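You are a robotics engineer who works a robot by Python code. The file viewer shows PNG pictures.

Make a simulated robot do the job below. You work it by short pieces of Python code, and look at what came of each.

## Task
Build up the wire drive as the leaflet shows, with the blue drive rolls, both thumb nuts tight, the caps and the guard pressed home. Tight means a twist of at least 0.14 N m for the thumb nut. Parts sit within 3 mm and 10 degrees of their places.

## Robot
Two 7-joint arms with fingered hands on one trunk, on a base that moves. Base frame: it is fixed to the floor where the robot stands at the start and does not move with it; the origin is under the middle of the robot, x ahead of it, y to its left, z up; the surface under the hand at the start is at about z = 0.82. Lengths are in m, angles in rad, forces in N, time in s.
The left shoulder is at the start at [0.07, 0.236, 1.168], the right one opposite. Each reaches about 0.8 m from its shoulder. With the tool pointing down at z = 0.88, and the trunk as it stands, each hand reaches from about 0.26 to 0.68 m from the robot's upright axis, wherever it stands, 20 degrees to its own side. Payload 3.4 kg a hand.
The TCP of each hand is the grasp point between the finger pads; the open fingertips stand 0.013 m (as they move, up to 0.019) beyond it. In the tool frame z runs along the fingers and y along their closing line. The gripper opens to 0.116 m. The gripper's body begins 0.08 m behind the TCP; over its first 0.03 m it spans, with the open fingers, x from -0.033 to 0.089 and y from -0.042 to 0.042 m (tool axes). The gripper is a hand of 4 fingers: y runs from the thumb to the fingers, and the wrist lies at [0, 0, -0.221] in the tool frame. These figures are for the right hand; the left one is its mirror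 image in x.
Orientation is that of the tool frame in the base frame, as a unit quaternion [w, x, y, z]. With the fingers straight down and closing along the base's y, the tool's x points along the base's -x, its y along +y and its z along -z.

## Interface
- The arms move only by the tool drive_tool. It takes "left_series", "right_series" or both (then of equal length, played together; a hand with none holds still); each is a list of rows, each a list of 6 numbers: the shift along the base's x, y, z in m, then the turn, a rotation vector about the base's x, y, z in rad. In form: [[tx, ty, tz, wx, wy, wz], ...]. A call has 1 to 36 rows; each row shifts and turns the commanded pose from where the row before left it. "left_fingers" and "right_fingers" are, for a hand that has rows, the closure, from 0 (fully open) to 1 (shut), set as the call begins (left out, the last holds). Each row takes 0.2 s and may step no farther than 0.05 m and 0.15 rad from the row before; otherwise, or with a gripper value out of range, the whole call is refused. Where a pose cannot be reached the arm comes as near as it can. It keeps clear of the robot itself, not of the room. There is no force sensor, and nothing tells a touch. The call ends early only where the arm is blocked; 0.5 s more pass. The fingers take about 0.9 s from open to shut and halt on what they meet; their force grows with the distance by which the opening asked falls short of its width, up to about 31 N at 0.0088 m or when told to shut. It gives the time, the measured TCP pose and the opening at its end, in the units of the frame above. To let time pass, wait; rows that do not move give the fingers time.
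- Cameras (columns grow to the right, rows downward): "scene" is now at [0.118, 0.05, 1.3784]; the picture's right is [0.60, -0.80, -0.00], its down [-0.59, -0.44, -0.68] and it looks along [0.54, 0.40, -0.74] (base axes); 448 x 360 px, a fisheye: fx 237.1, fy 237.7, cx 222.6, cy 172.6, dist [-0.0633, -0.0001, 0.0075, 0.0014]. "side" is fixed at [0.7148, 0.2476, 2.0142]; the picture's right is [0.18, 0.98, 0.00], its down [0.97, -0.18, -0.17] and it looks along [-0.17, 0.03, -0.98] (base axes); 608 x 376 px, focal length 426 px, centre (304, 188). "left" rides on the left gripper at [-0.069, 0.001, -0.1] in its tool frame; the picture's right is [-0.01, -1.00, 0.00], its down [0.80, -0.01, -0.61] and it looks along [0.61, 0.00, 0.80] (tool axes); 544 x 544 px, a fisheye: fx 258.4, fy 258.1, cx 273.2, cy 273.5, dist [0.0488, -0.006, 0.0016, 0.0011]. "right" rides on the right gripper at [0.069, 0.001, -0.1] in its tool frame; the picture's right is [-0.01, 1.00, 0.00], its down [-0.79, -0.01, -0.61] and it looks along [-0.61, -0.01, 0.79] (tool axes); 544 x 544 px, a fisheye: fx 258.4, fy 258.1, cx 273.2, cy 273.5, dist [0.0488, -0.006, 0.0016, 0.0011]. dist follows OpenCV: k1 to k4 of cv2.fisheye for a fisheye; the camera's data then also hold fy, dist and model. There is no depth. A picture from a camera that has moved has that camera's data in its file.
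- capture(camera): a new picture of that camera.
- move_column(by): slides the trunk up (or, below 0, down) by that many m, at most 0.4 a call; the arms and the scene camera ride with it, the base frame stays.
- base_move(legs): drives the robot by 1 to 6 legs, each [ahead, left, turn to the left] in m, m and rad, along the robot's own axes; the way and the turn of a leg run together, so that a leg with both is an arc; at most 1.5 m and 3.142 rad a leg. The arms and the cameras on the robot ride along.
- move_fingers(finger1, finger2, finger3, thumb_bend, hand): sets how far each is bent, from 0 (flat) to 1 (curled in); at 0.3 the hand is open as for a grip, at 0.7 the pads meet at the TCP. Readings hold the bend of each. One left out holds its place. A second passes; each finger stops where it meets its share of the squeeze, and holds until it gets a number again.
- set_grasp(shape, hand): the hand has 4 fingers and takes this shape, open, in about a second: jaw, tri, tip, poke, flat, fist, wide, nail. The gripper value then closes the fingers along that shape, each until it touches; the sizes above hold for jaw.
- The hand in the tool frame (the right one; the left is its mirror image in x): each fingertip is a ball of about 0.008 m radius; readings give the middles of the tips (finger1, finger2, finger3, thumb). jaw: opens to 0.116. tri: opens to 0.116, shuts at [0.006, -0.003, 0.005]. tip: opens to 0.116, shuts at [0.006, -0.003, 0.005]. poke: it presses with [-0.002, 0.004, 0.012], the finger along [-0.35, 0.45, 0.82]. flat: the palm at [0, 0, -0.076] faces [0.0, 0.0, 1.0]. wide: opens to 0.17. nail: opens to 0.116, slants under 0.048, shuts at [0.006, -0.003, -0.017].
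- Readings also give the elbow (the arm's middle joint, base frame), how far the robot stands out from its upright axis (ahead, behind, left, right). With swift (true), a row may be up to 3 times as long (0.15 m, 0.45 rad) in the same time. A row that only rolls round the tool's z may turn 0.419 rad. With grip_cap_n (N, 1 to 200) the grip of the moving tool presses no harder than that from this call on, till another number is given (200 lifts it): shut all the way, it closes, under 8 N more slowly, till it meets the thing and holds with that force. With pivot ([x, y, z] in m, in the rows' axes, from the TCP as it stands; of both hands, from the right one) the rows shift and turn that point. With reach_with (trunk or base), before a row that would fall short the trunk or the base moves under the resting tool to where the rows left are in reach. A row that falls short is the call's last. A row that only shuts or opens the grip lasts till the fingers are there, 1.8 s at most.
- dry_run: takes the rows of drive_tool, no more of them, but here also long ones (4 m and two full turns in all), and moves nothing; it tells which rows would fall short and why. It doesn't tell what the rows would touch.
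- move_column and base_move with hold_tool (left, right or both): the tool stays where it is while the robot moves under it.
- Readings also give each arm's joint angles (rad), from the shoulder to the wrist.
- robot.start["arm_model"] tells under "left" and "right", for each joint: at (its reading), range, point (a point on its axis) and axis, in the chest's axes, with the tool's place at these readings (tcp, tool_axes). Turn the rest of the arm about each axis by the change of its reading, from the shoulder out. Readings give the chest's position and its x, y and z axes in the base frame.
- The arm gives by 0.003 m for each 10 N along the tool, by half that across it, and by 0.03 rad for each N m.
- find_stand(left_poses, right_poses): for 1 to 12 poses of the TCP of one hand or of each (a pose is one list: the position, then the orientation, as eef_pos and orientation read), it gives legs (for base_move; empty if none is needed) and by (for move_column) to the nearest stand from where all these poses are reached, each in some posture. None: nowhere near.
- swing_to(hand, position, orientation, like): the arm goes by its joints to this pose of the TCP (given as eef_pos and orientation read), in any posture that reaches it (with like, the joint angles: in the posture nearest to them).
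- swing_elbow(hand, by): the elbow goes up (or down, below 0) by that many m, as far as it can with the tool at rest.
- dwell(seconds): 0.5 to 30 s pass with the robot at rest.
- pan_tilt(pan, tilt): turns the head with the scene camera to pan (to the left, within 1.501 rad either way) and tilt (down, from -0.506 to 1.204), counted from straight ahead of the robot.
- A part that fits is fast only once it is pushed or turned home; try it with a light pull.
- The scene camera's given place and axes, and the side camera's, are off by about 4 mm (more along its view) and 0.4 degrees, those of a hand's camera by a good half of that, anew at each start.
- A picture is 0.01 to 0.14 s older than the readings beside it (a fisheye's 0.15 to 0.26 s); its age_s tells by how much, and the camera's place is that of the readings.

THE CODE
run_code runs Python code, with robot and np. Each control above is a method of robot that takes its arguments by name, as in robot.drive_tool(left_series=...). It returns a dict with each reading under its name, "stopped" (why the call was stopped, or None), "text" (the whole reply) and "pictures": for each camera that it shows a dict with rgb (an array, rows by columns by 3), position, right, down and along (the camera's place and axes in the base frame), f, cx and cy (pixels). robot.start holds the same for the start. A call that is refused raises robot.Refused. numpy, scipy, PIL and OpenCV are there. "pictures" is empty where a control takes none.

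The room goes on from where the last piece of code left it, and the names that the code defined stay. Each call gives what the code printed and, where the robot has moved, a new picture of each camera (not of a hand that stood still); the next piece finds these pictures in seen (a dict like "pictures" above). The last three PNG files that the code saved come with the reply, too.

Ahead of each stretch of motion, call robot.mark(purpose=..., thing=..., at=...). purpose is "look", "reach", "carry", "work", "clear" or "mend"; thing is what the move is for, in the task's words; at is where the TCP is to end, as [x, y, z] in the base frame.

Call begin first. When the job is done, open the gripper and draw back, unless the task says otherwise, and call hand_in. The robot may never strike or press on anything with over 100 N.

Request:
begin()

```text
The code runs in /workdir/runs/start0.
time: 0.0
left_eef_pos: [0.4044, 0.4281, 1.1297]
left_orientation: [0.0, 0.0, 1.0, -0.001]
left_width: 0.1158
left_shape: jaw
left_bend: [0.3, 0.3, 0.3, 0.3]
left_fingertips: [[-0.0182, 0.0653, 0.0045], [0.0187, 0.0656, 0.0046], [0.0183, -0.0661, 0.0055], [-0.0187, -0.0662, 0.0051]]
left_joint angles: [-0.065, 2.046, 0.291, 1.698, -1.068, 1.703, -1.325]
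left_elbow: [0.1048, 0.4742, 1.2964]
right_eef_pos: [0.474, 0.0179, 1.1537]
right_orientation: [-0.001, 0.0, 1.0, -0.001]
right_width: 0.1158
right_shape: jaw
right_bend: [0.3, 0.3, 0.3, 0.3]
right_fingertips: [[0.0187, 0.0661, 0.0054], [-0.0191, 0.066, 0.0056], [-0.0197, -0.0661, 0.0044], [0.0184, -0.066, 0.0049]]
right_joint angles: [1.817, 0.051, -1.204, 1.138, 1.648, -2.011, -0.421]
right_elbow: [0.3372, -0.224, 1.2454]
trunk travel left (down, up): [-0.675, 0.265]
robot x, y, heading: [0.0001, -0.0012, 0.003]
stands out: [0.521, 0.263, 0.547, 0.297]
chest position: [0.0031, 0.0019, 1.1688]
chest axes: [[1.0, 0.0, -0.0025], [0.0, 1.0, -0.0016], [0.0025, 0.0016, 1.0]]
head pan, tilt: [0.637, 0.824]
at 0 s; pictures: scene, right, left, side
```

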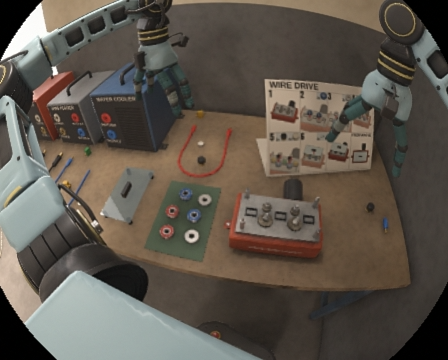

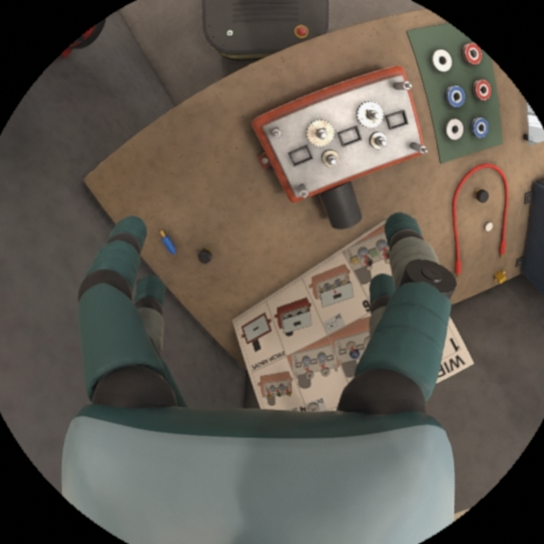

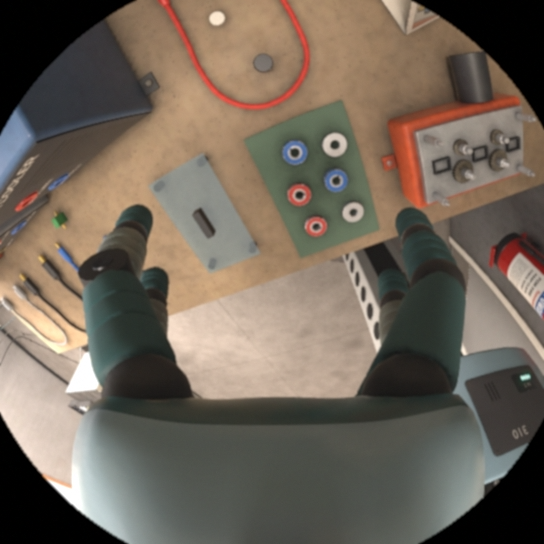

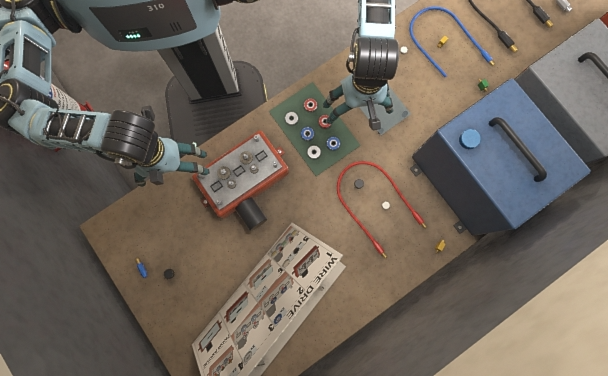

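```python
from PIL import Image
import cv2, json
print(robot.start.keys())
P=robot.start['pictures']
for k,v in P.items():
    print(k,{a:(b if a!='rgb' else b.shape) for a,b in v.items()})
def crop(p,box,s,name,rot=0):
    im=p['rgb'] if isinstance(p,dict) else p
    I=Image.fromarray(np.asarray(im)).crop(box)
    I=I.resize((int(I.width*s),int(I.height*s)),Image.BICUBIC)
    if rot: I=I.rotate(rot,expand=True)
    I.save(name)
crop(P['scene'],(250,70,390,190),8,'a.png')
crop(P['right'],(220,210,480,420),5,'b.png',180)
crop(P['side'],(180,210,360,376),6,'c.png')
print(robot.start['arm_model'])
```

```text
dict_keys(['stopped', 'text', 'time', 'left_eef_pos', 'left_orientation', 'left_width', 'left_shape', 'left_bend', 'left_fingertips', 'left_joint angles', 'left_elbow', 'right_eef_pos', 'right_orientation', 'right_width', 'right_shape', 'right_bend', 'right_fingertips', 'right_joint angles', 'right_elbow', 'trunk travel left (down, up)', 'robot x, y, heading', 'stands out', 'chest position', 'chest axes', 'head pan, tilt', 'pictures', 'arm_model'])
scene {'position': array([0.118 , 0.05  , 1.3784]), 'right': array([ 5.952e-01, -8.035e-01, -2.000e-04]), 'down': array([-0.5917, -0.4381, -0.6768]), 'along': array([ 0.5437,  0.403 , -0.7362]), 'f': 237.1, 'cx': 222.6, 'cy': 172.6, 'fy': 237.7, 'dist': array([-0.0633, -0.0001,  0.0075,  0.0014]), 'model': 'fisheye', 'age_s': 0.201, 'rgb': (360, 448, 3)}
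right {'position': array([0.4049, 0.0171, 1.254 ]), 'right': array([ 8.3e-03,  1.0e+00, -7.0e-04]), 'down': array([ 0.7953, -0.0062,  0.6061]), 'along': array([ 0.6061, -0.0056, -0.7954]), 'f': 258.4, 'cx': 273.2, 'cy': 273.5, 'fy': 258.1, 'dist': array([ 0.0488, -0.006 ,  0.0016,  0.0011]), 'model': 'fisheye', 'age_s': 0.23, 'rgb': (544, 544, 3)}
left {'position': array([0.474 , 0.4297, 1.229 ]), 'right': array([ 0.0085, -1.    ,  0.0013]), 'down': array([-0.7945, -0.006 ,  0.6074]), 'along': array([-0.6073, -0.0061, -0.7945]), 'f': 258.4, 'cx': 273.2, 'cy': 273.5, 'fy': 258.1, 'dist': array([ 0.0488, -0.006 ,  0.0016,  0.0011]), 'model': 'fisheye', 'age_s': 0.165, 'rgb': (544, 544, 3)}
side {'position': array([0.7148, 0.2476, 2.0142]), 'right': array([0.1794, 0.9838, 0.    ]), 'down': array([ 0.9686, -0.1766, -0.175 ]), 'along': array([-0.1722,  0.0314, -0.9846]), 'f': 425.6, 'cx': 304.0, 'cy': 188.0, 'age_s': 0.031, 'rgb': (376, 608, 3)}
{'left': {'at': [-0.0644, 2.04622, 0.29095, 1.69751, -1.06884, 1.70344, -1.32401], 'range': [[-1.15192, 2.96706], [-0.40143, 2.56563], [-2.56563, 2.56563], [0.03491, 2.51327], [-2.86234, 2.86234], [-2.00713, 2.00713], [-3.00197, 3.00197]], 'point': [[0.067, 0.1673, 0.0005], [0.067, 0.2342, 0.0006], [0.0693, 0.3071, 0.0382], [0.1026, 0.4734, 0.1316], [0.2002, 0.4746, 0.1585], [0.3985, 0.4245, 0.1865], [0.3987, 0.4246, 0.1315]], 'axis': [[0.0, -1.0, -0.0016], [0.9981, 0.0001, -0.0619], [-0.0283, -0.8883, -0.4583], [0.2336, 0.4399, -0.8671], [-0.9605, 0.2428, -0.1356], [0.2447, 0.9696, 0.0029], [-0.004, -0.002, 1.0]], 'slides': [False, False, False, False, False, False, False], 'tcp': [0.3994, 0.4249, -0.0349], 'tool_axes': [[-1.0, 0.0005, -0.004], [0.0005, 1.0, 0.002], [0.004, 0.002, -1.0]]}, 'right': {'at': [1.81654, 0.04974, -1.20445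, 1.13795, 1.64707, -2.01132, -0.41993], 'range': [[-1.15192, 2.96706], [-0.40143, 2.56563], [-2.56563, 2.56563], [0.03491, 2.51327], [-2.86234, 2.86234], [-2.00713, 2.00713], [-3.00197, 3.00197]], 'point': [[0.067, -0.1711, 0.0], [0.067, -0.238, -0.0001], [0.1465, -0.2421, 0.02], [0.3306, -0.225, 0.0773], [0.3919, -0.1574, 0.1211], [0.4677, 0.0129, 0.2098], [0.4679, 0.013, 0.1548]], 'axis': [[0.0, -1.0, -0.0016], [0.2457, 0.0016, -0.9693], [0.9681, -0.0501, 0.2453], [-0.2467, -0.3592, 0.9001], [0.3671, 0.8249, 0.4298], [0.913, -0.4078, 0.0029], [0.0041, 0.0022, -1.0]], 'slides': [False, False, False, False, False, False, False], 'tcp': [0.4686, 0.0134, -0.0116], 'tool_axes': [[-1.0, 0.0001, -0.0041], [0.0001, 1.0, 0.0022], [0.0041, 0.0022, -1.0]]}}
at 0 s; pictures: a.png, b.png, c.png
```

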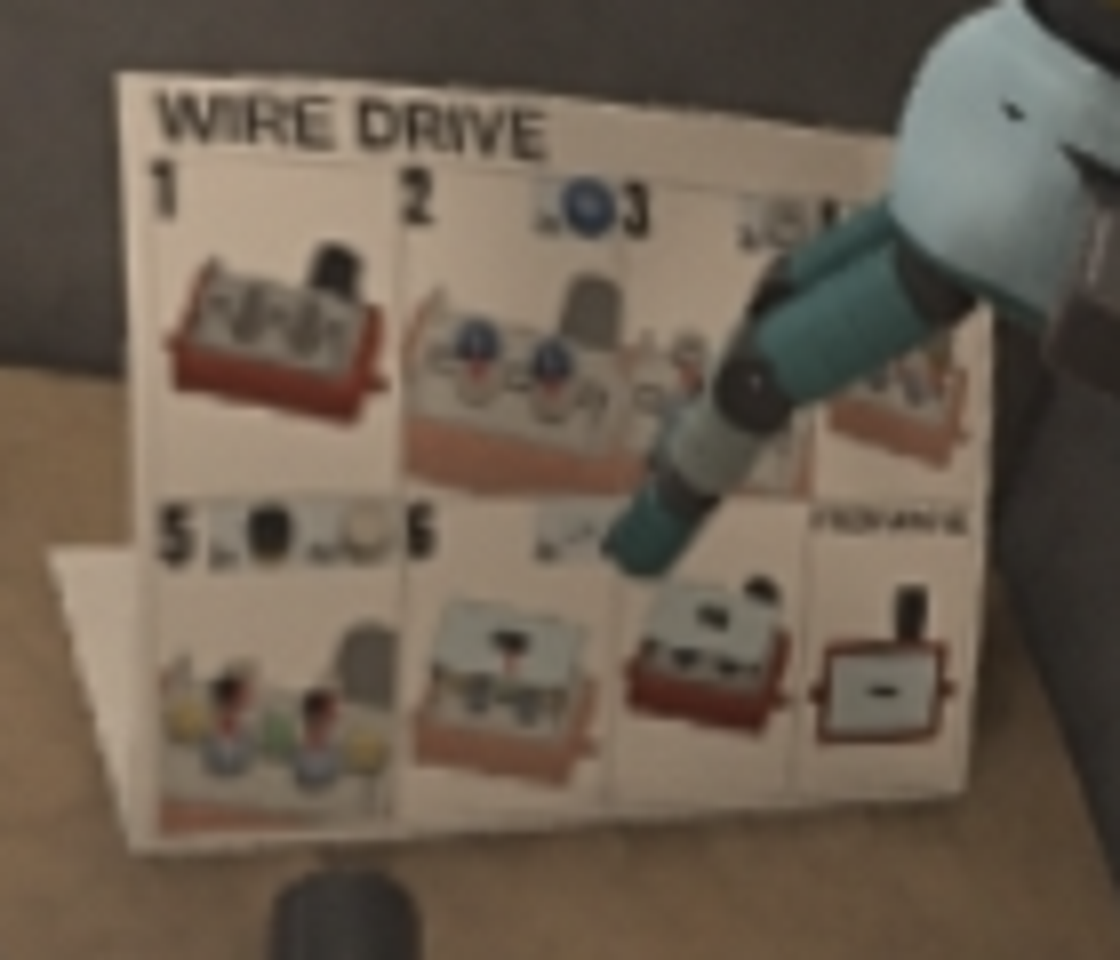

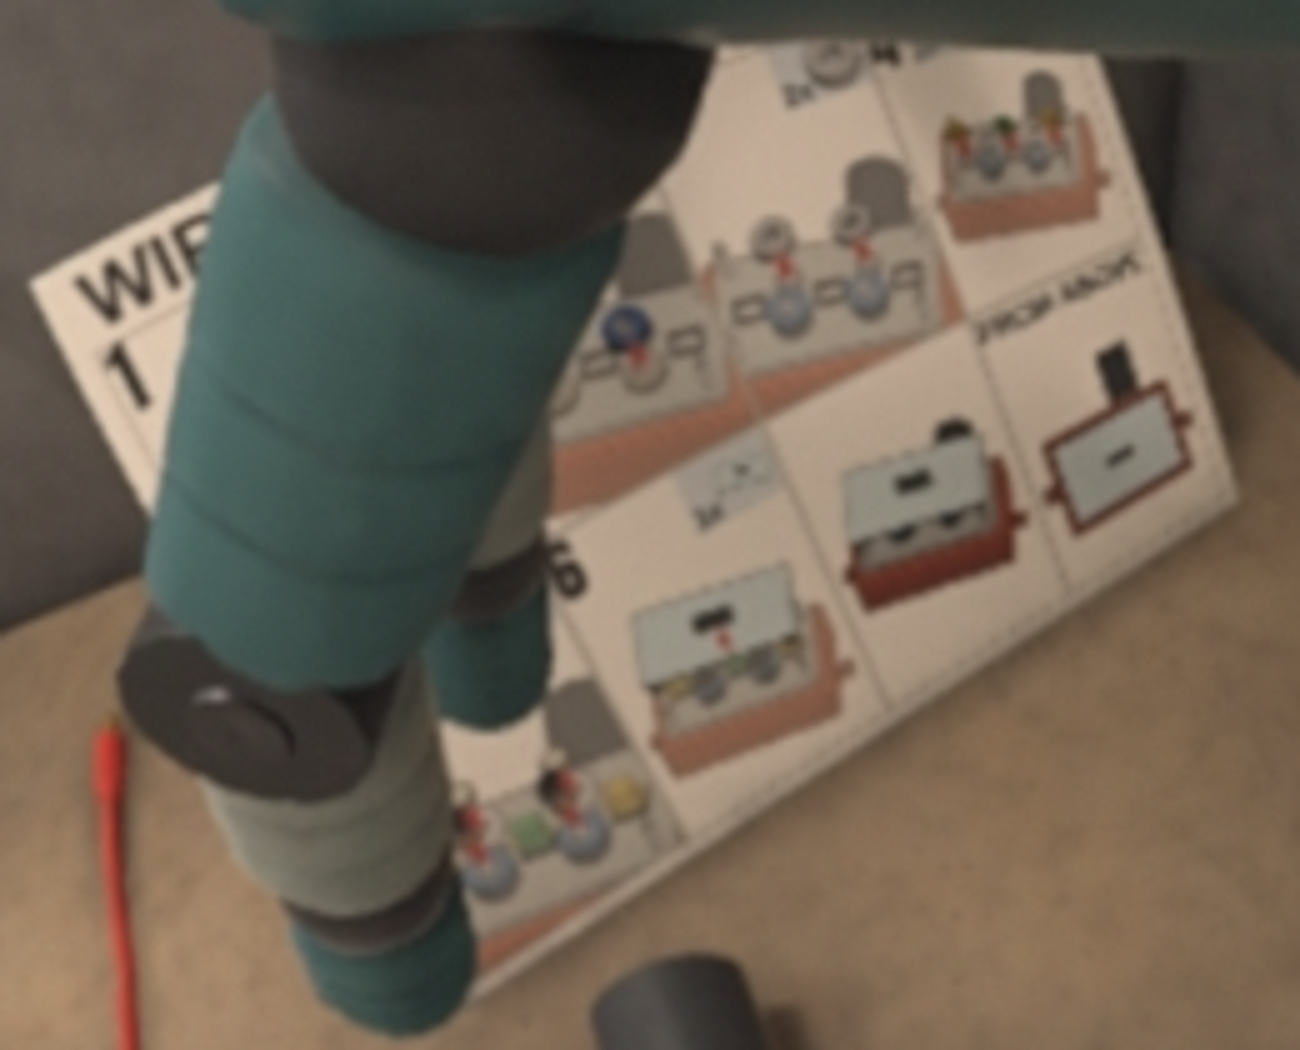

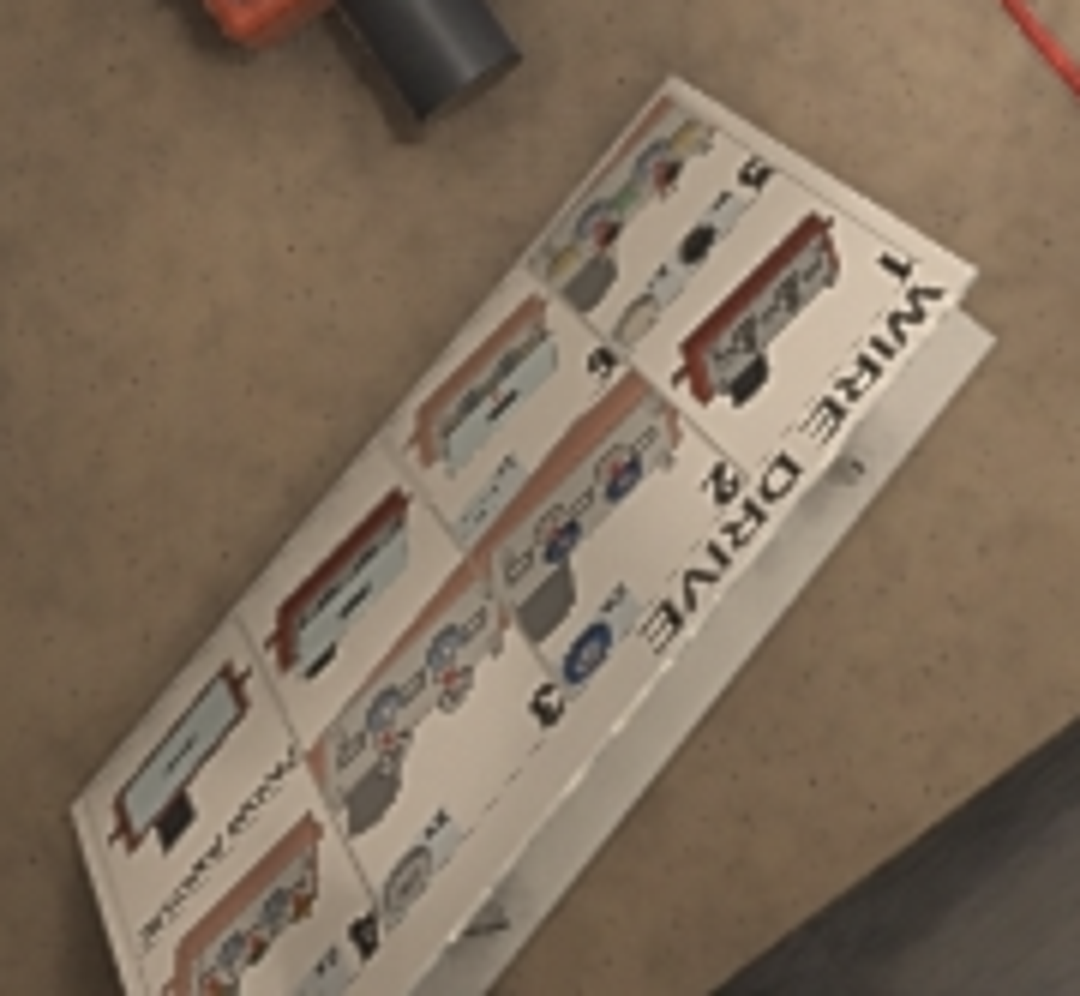

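```python
crop(P['side'],(370,0,608,140),6,'a.png')
crop(P['side'],(170,70,460,270),5,'b.png')
crop(P['left'],(0,0,544,360),2.6,'c.png')
```

```text
at 0 s; pictures: a.png, b.png, c.png
```

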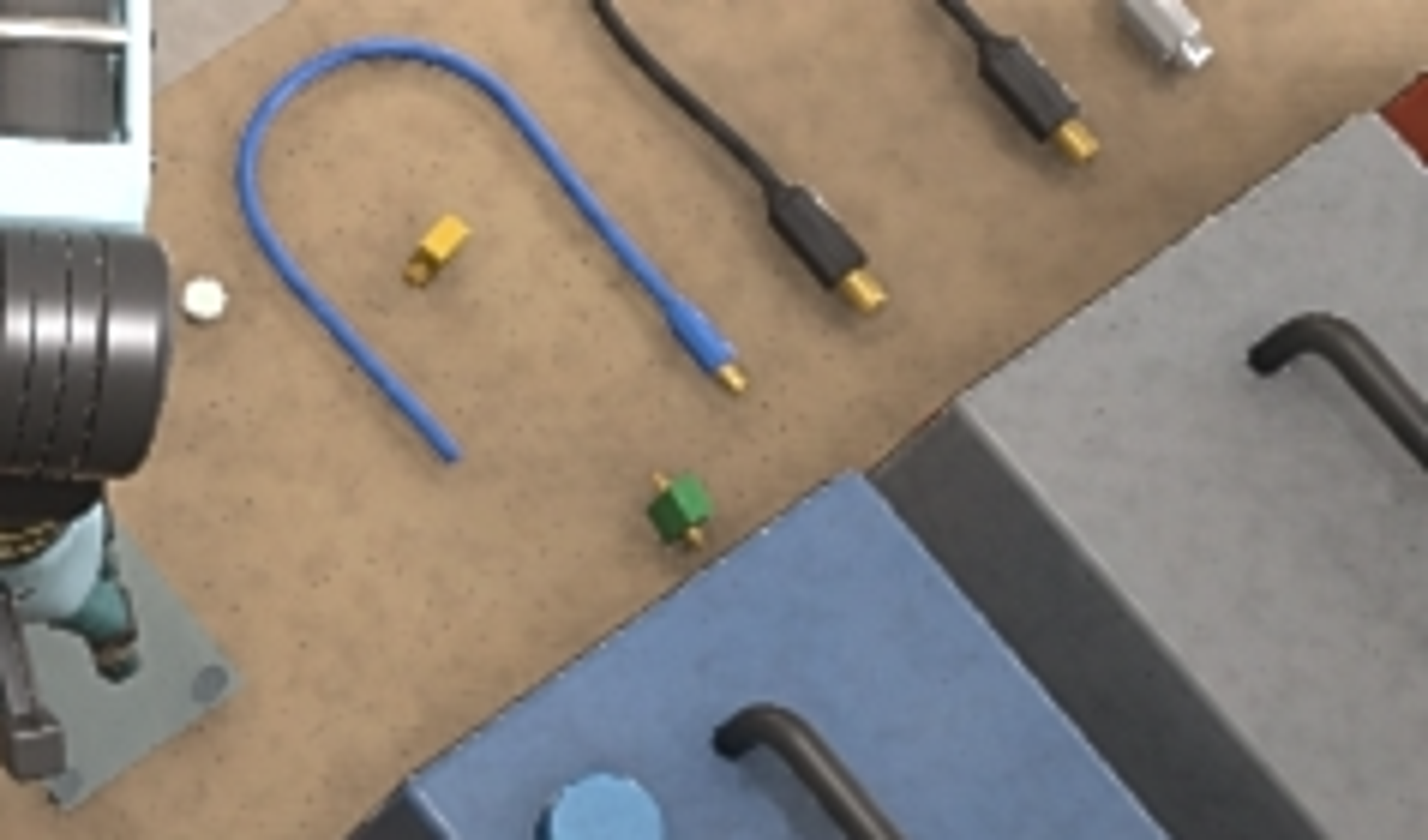

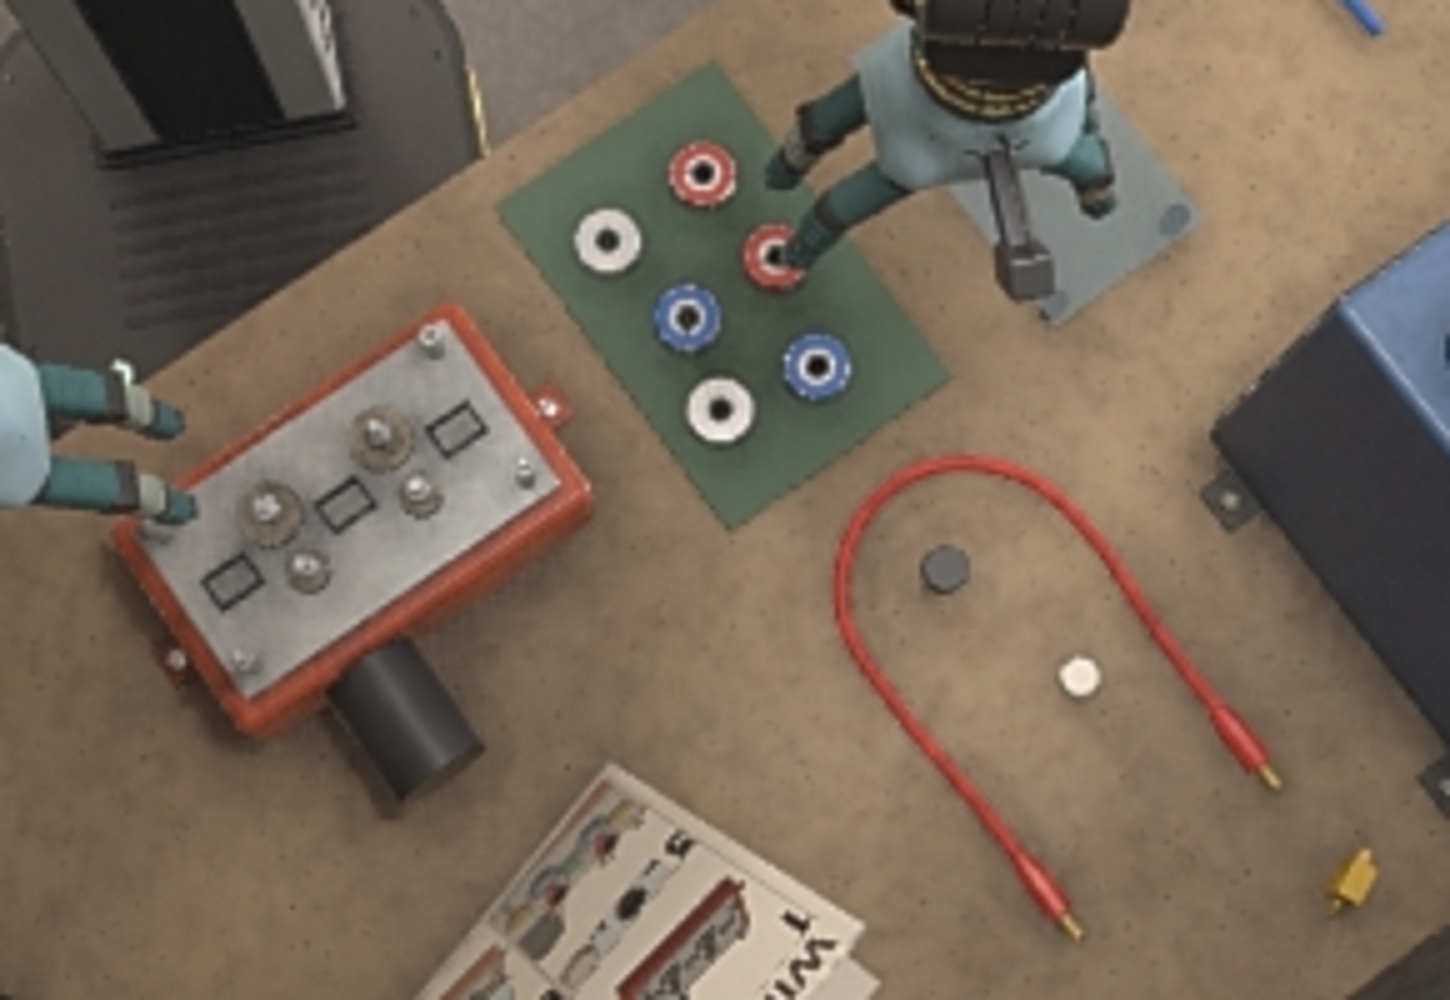

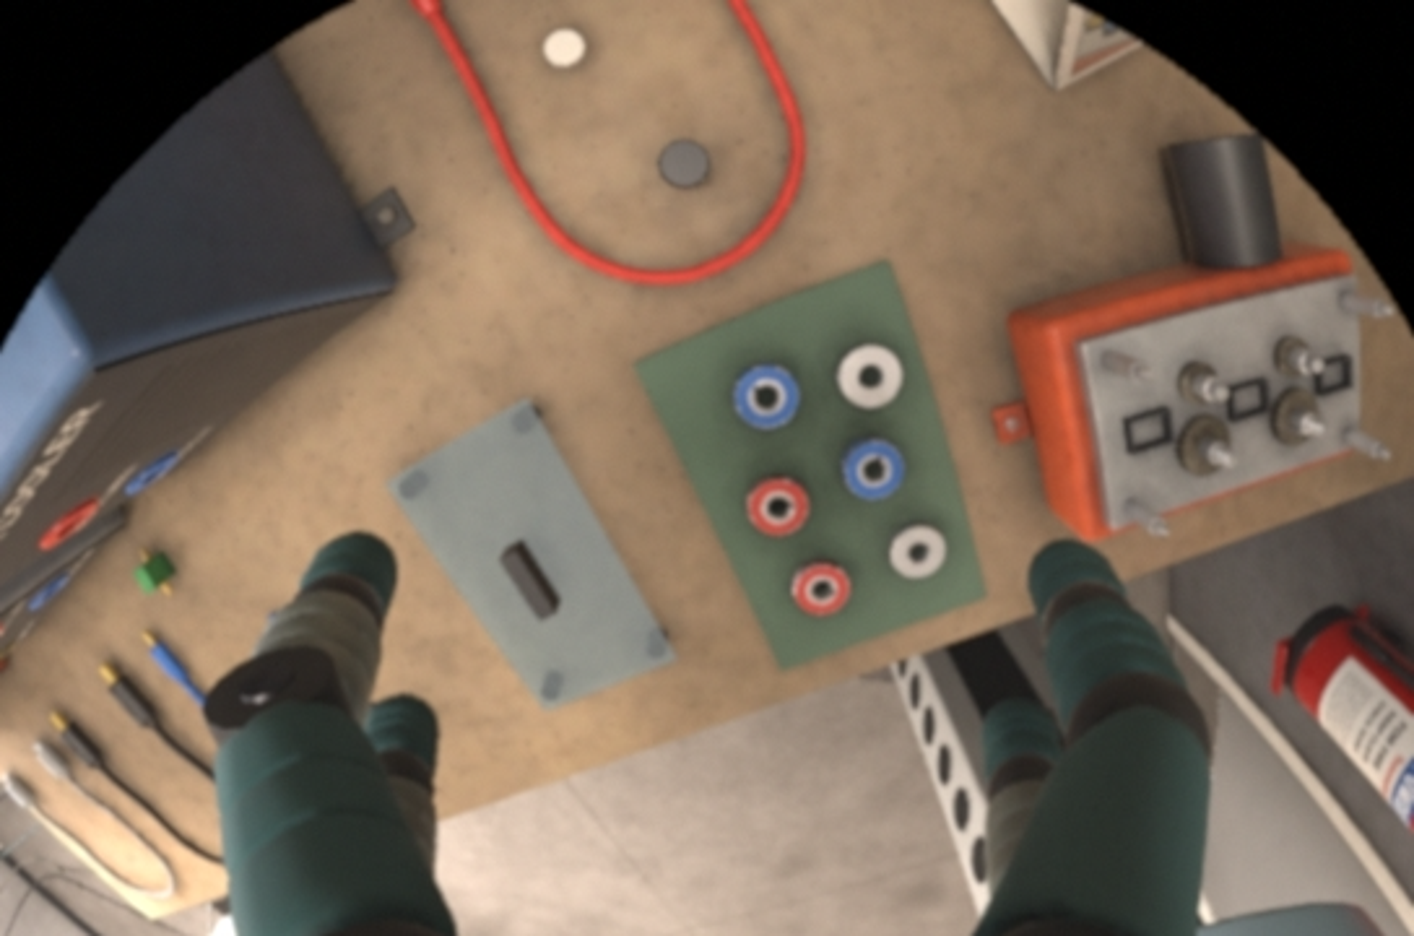

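```python
from scipy.spatial.transform import Rotation as Rot
from scipy.optimize import least_squares
np.set_printoptions(precision=4,suppress=True,linewidth=150)
def camR(p):
    R=np.stack([p['right'],p['down'],p['along']],1).astype(float)
    u,s,vt=np.linalg.svd(R); return u@vt
def proj(p,X):
    X=np.asarray(X,float); c=(X-np.asarray(p['position']))@camR(p)
    fx=p['f']; fy=p.get('fy',fx)
    if p.get('model')=='fisheye':
        r=np.hypot(c[...,0],c[...,1]); th=np.arctan2(r,c[...,2]); k=p['dist']
        td=th*(1+k[0]*th**2+k[1]*th**4+k[2]*th**6+k[3]*th**8)
        s=td/np.maximum(r,1e-12)
        return np.stack([p['cx']+fx*c[...,0]*s,p['cy']+fy*c[...,1]*s],-1)
    return np.stack([p['cx']+fx*c[...,0]/c[...,2],p['cy']+fy*c[...,1]/c[...,2]],-1)
def ray(p,uv):
    uv=np.asarray(uv,float); fx=p['f']; fy=p.get('fy',fx)
    x=(uv[...,0]-p['cx'])/fx; y=(uv[...,1]-p['cy'])/fy
    if p.get('model')=='fisheye':
        td=np.hypot(x,y); th=td.copy(); k=p['dist']
        for i in range(20):
            f=th*(1+k[0]*th**2+k[1]*th**4+k[2]*th**6+k[3]*th**8)-td
            d=1+3*k[0]*th**2+5*k[1]*th**4+7*k[2]*th**6+9*k[3]*th**8
            th=th-f/d
        s=np.sin(th)/np.maximum(td,1e-12)
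        c=np.stack([x*s,y*s,np.cos(th)],-1)
    else:
        c=np.stack([x,y,np.ones_like(x)],-1); c=c/np.linalg.norm(c,axis=-1,keepdims=True)
    return c@camR(p).T
def onz(p,uv,z):
    d=ray(p,uv); o=np.asarray(p['position']); t=(z-o[2])/d[...,2]
    return o+d*np.asarray(t)[...,None]
def tri(obs):
    A=np.zeros((3,3));b=np.zeros(3)
    for p,uv in obs:
        d=ray(p,uv); M=np.eye(3)-np.outer(d,d); A+=M; b+=M@np.asarray(p['position'])
    X=np.linalg.solve(A,b)
    r=least_squares(lambda X:np.concatenate([proj(p,X)-np.asarray(uv) for p,uv in obs]),X)
    return r.x,r.fun
from PIL import ImageDraw
def zoom(p,box,s,name=None,pts=None,step=10,rot=0):
    # zoom with pixel tick marks (pixel centre coordinates)
    im=np.asarray(p['rgb']); x0,y0,x1,y1=box
    M=np.array([[1/s,0,x0],[0,1/s,y0]],float)
    W,H=int((x1-x0)*s),int((y1-y0)*s)
    o=cv2.warpAffine(im,M,(W,H),flags=cv2.INTER_CUBIC|cv2.WARP_INVERSE_MAP)
    I=Image.fromarray(o); D=ImageDraw.Draw(I)
    for x in range(int(np.ceil(x0/step))*step,int(x1),step):
        D.line([((x-x0)*s,0),((x-x0)*s,8)],fill=(255,255,0)); D.text(((x-x0)*s+2,8),str(x),fill=(255,255,0))
    for y in range(int(np.ceil(y0/step))*step,int(y1),step):
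        D.line([(0,(y-y0)*s),(8,(y-y0)*s)],fill=(255,255,0)); D.text((10,(y-y0)*s-5),str(y),fill=(255,255,0))
    if pts is not None:
        for q in np.asarray(pts).reshape(-1,2):
            a,b=(q[0]-x0)*s,(q[1]-y0)*s
            D.ellipse([a-1.2,b-1.2,a+1.2,b+1.2],fill=(0,255,0))
    if name: I.save(name)
    return I
zoom(P['right'],(245,55,445,235),7,'a.png')
zoom(P['left'],(380,60,544,220),8,'b.png')
zoom(P['scene'],(130,160,340,270),7,'c.png')
```

```text
at 0 s; pictures: a.png, b.png, c.png
```

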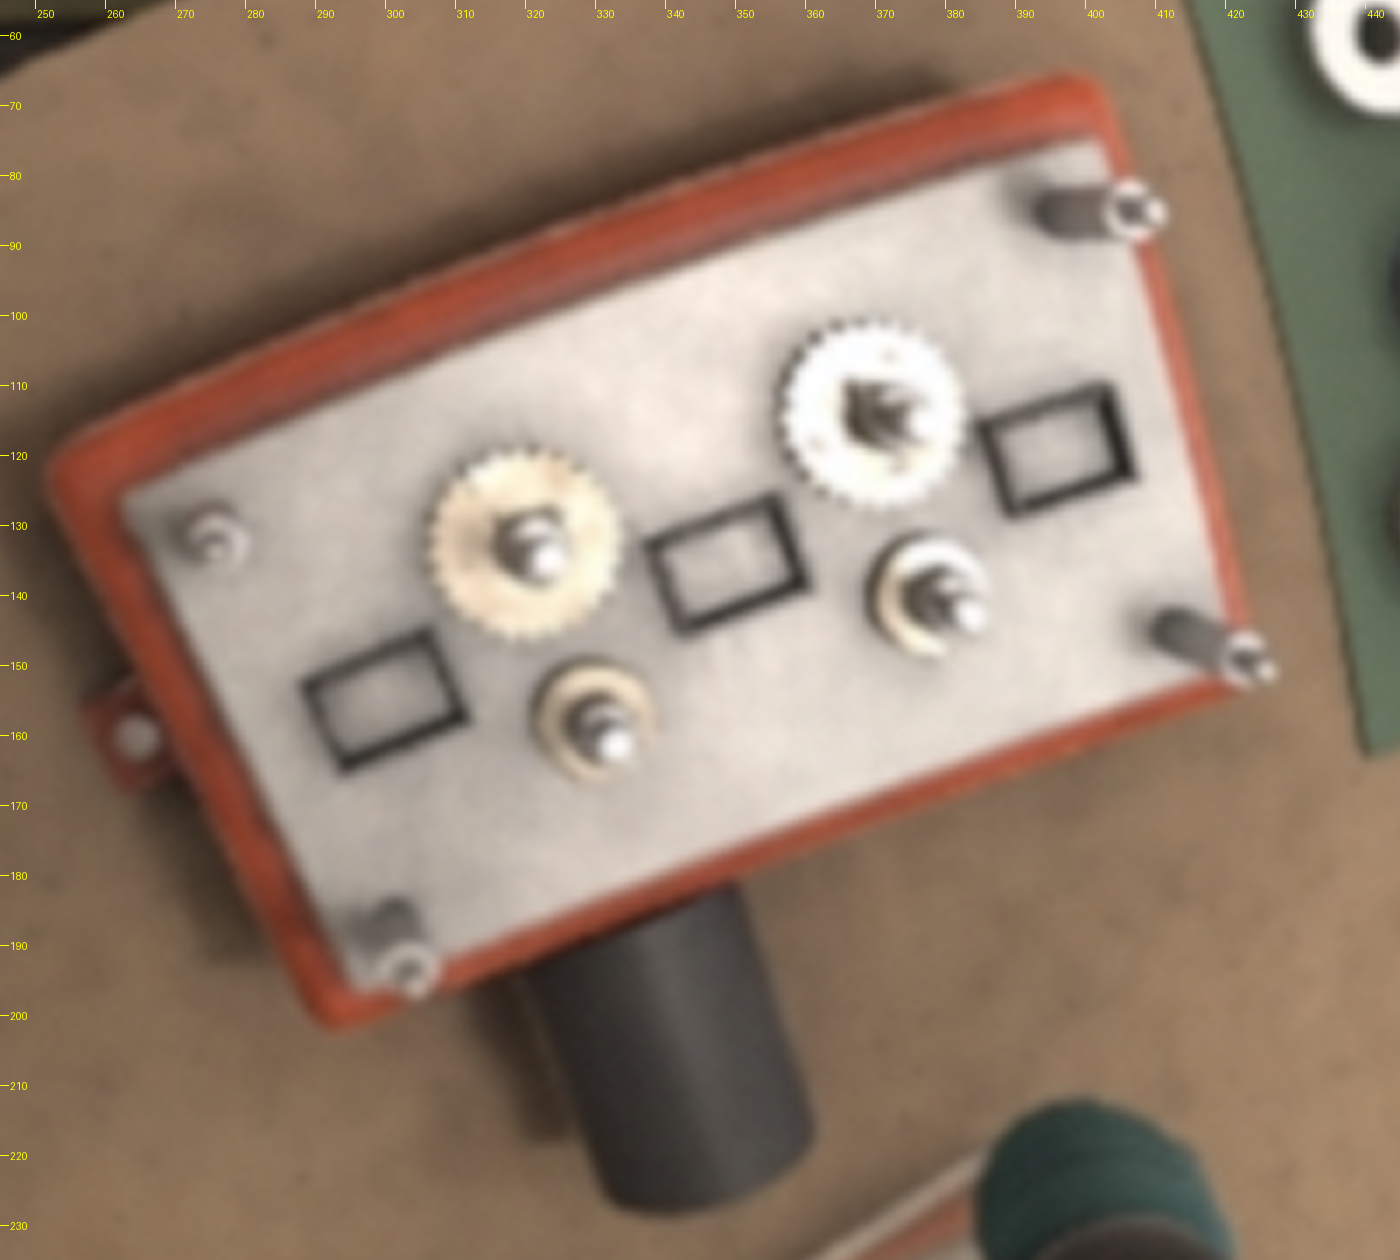

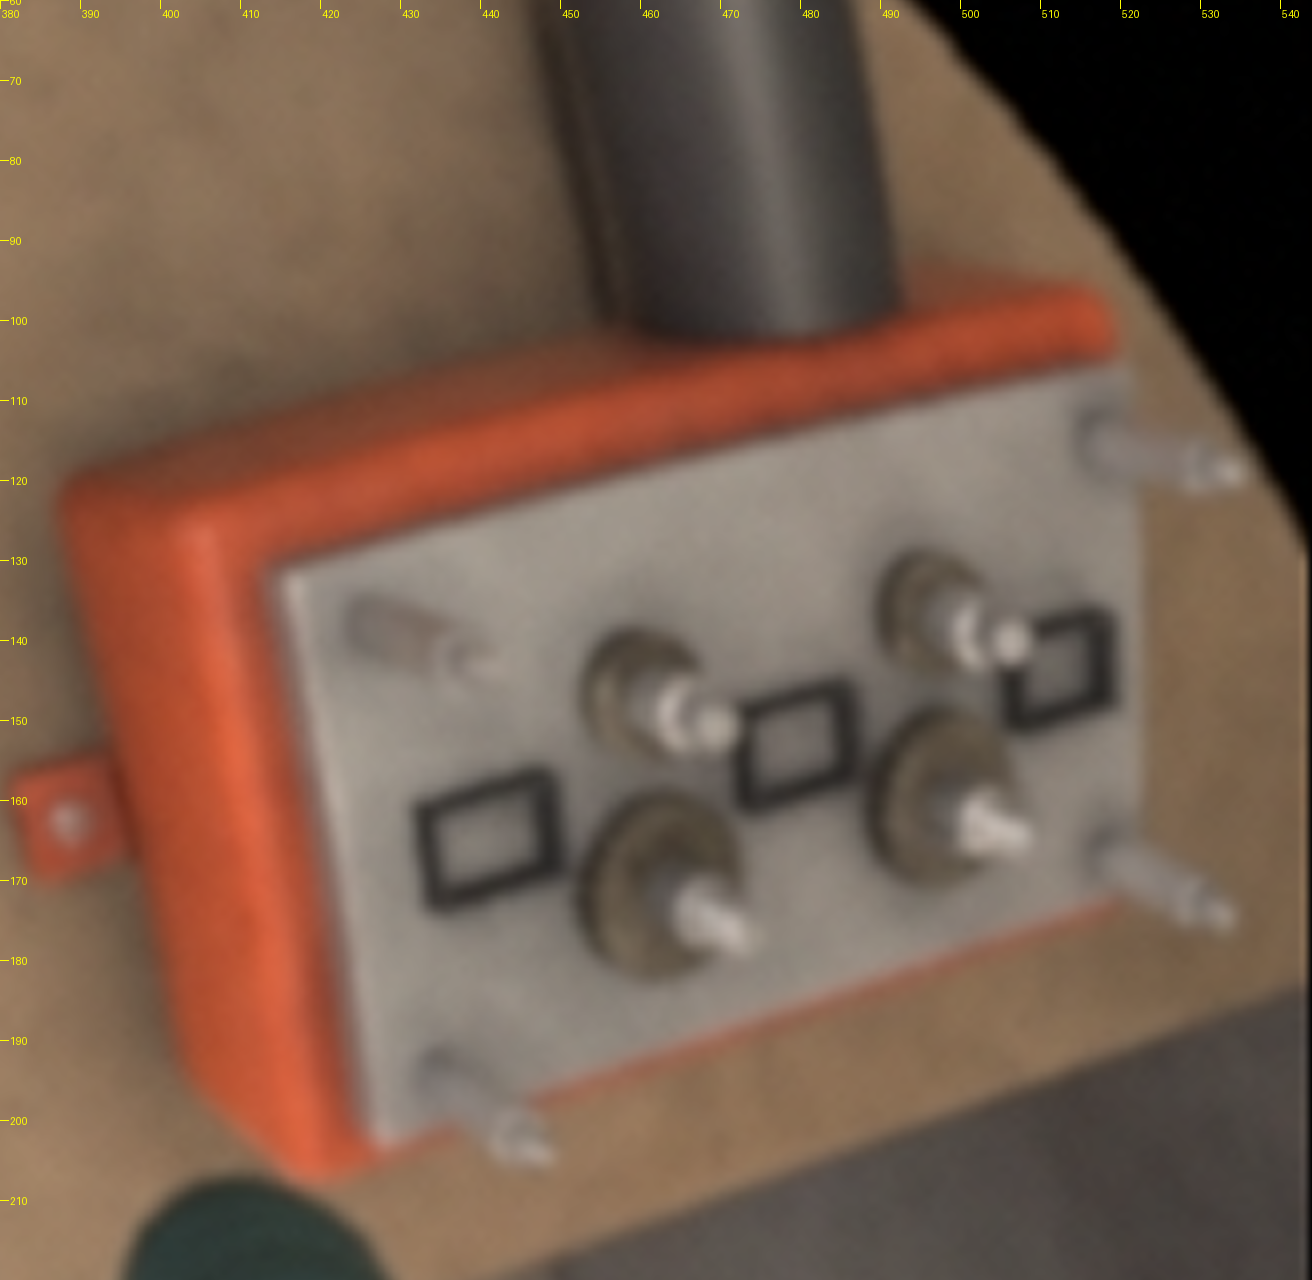

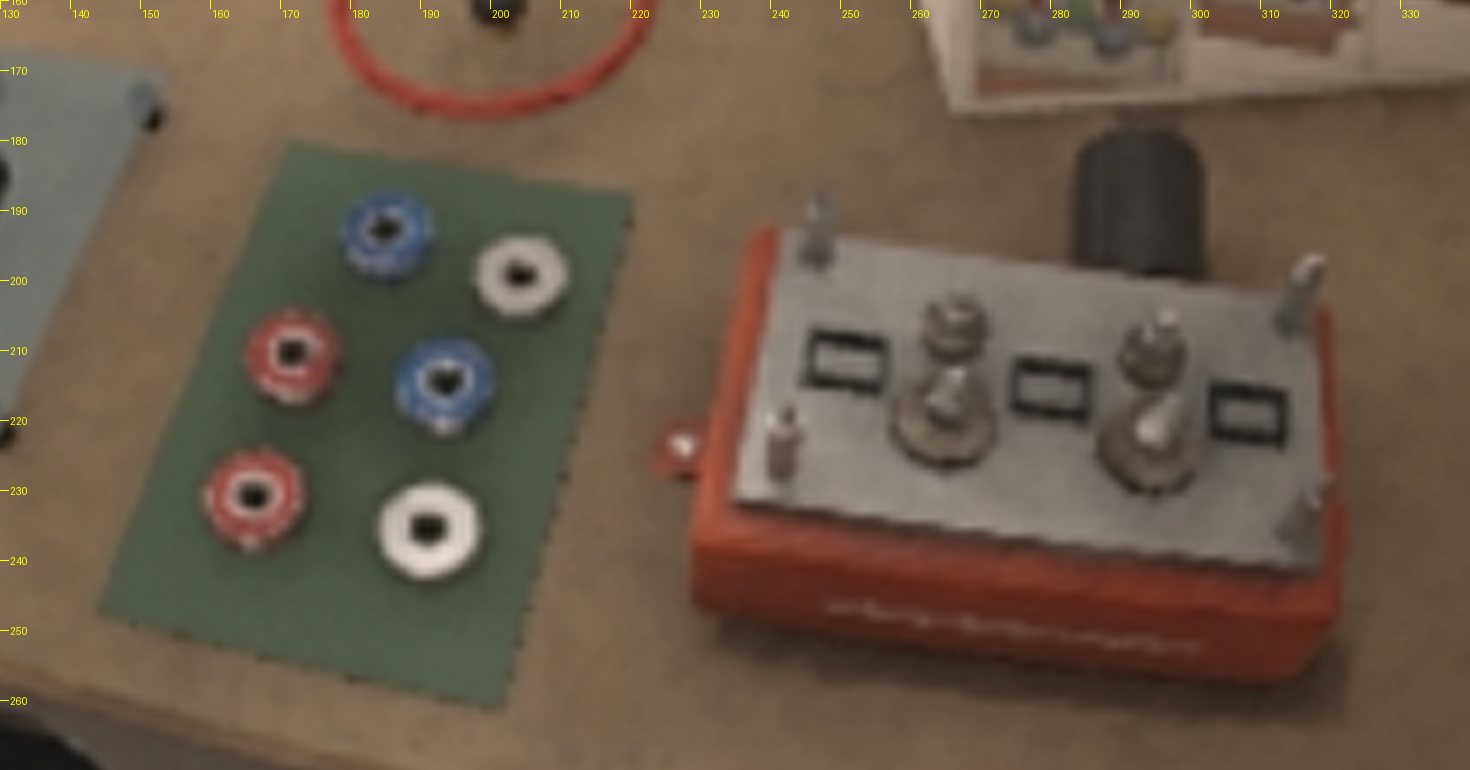

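```python
zoom(P['right'],(395,10,544,300),5,'a.png')
zoom(P['left'],(140,0,400,280),5,'b.png')
zoom(P['side'],(180,70,370,230),7.5,'c.png')
```

```text
at 0 s; pictures: a.png, b.png, c.png
```

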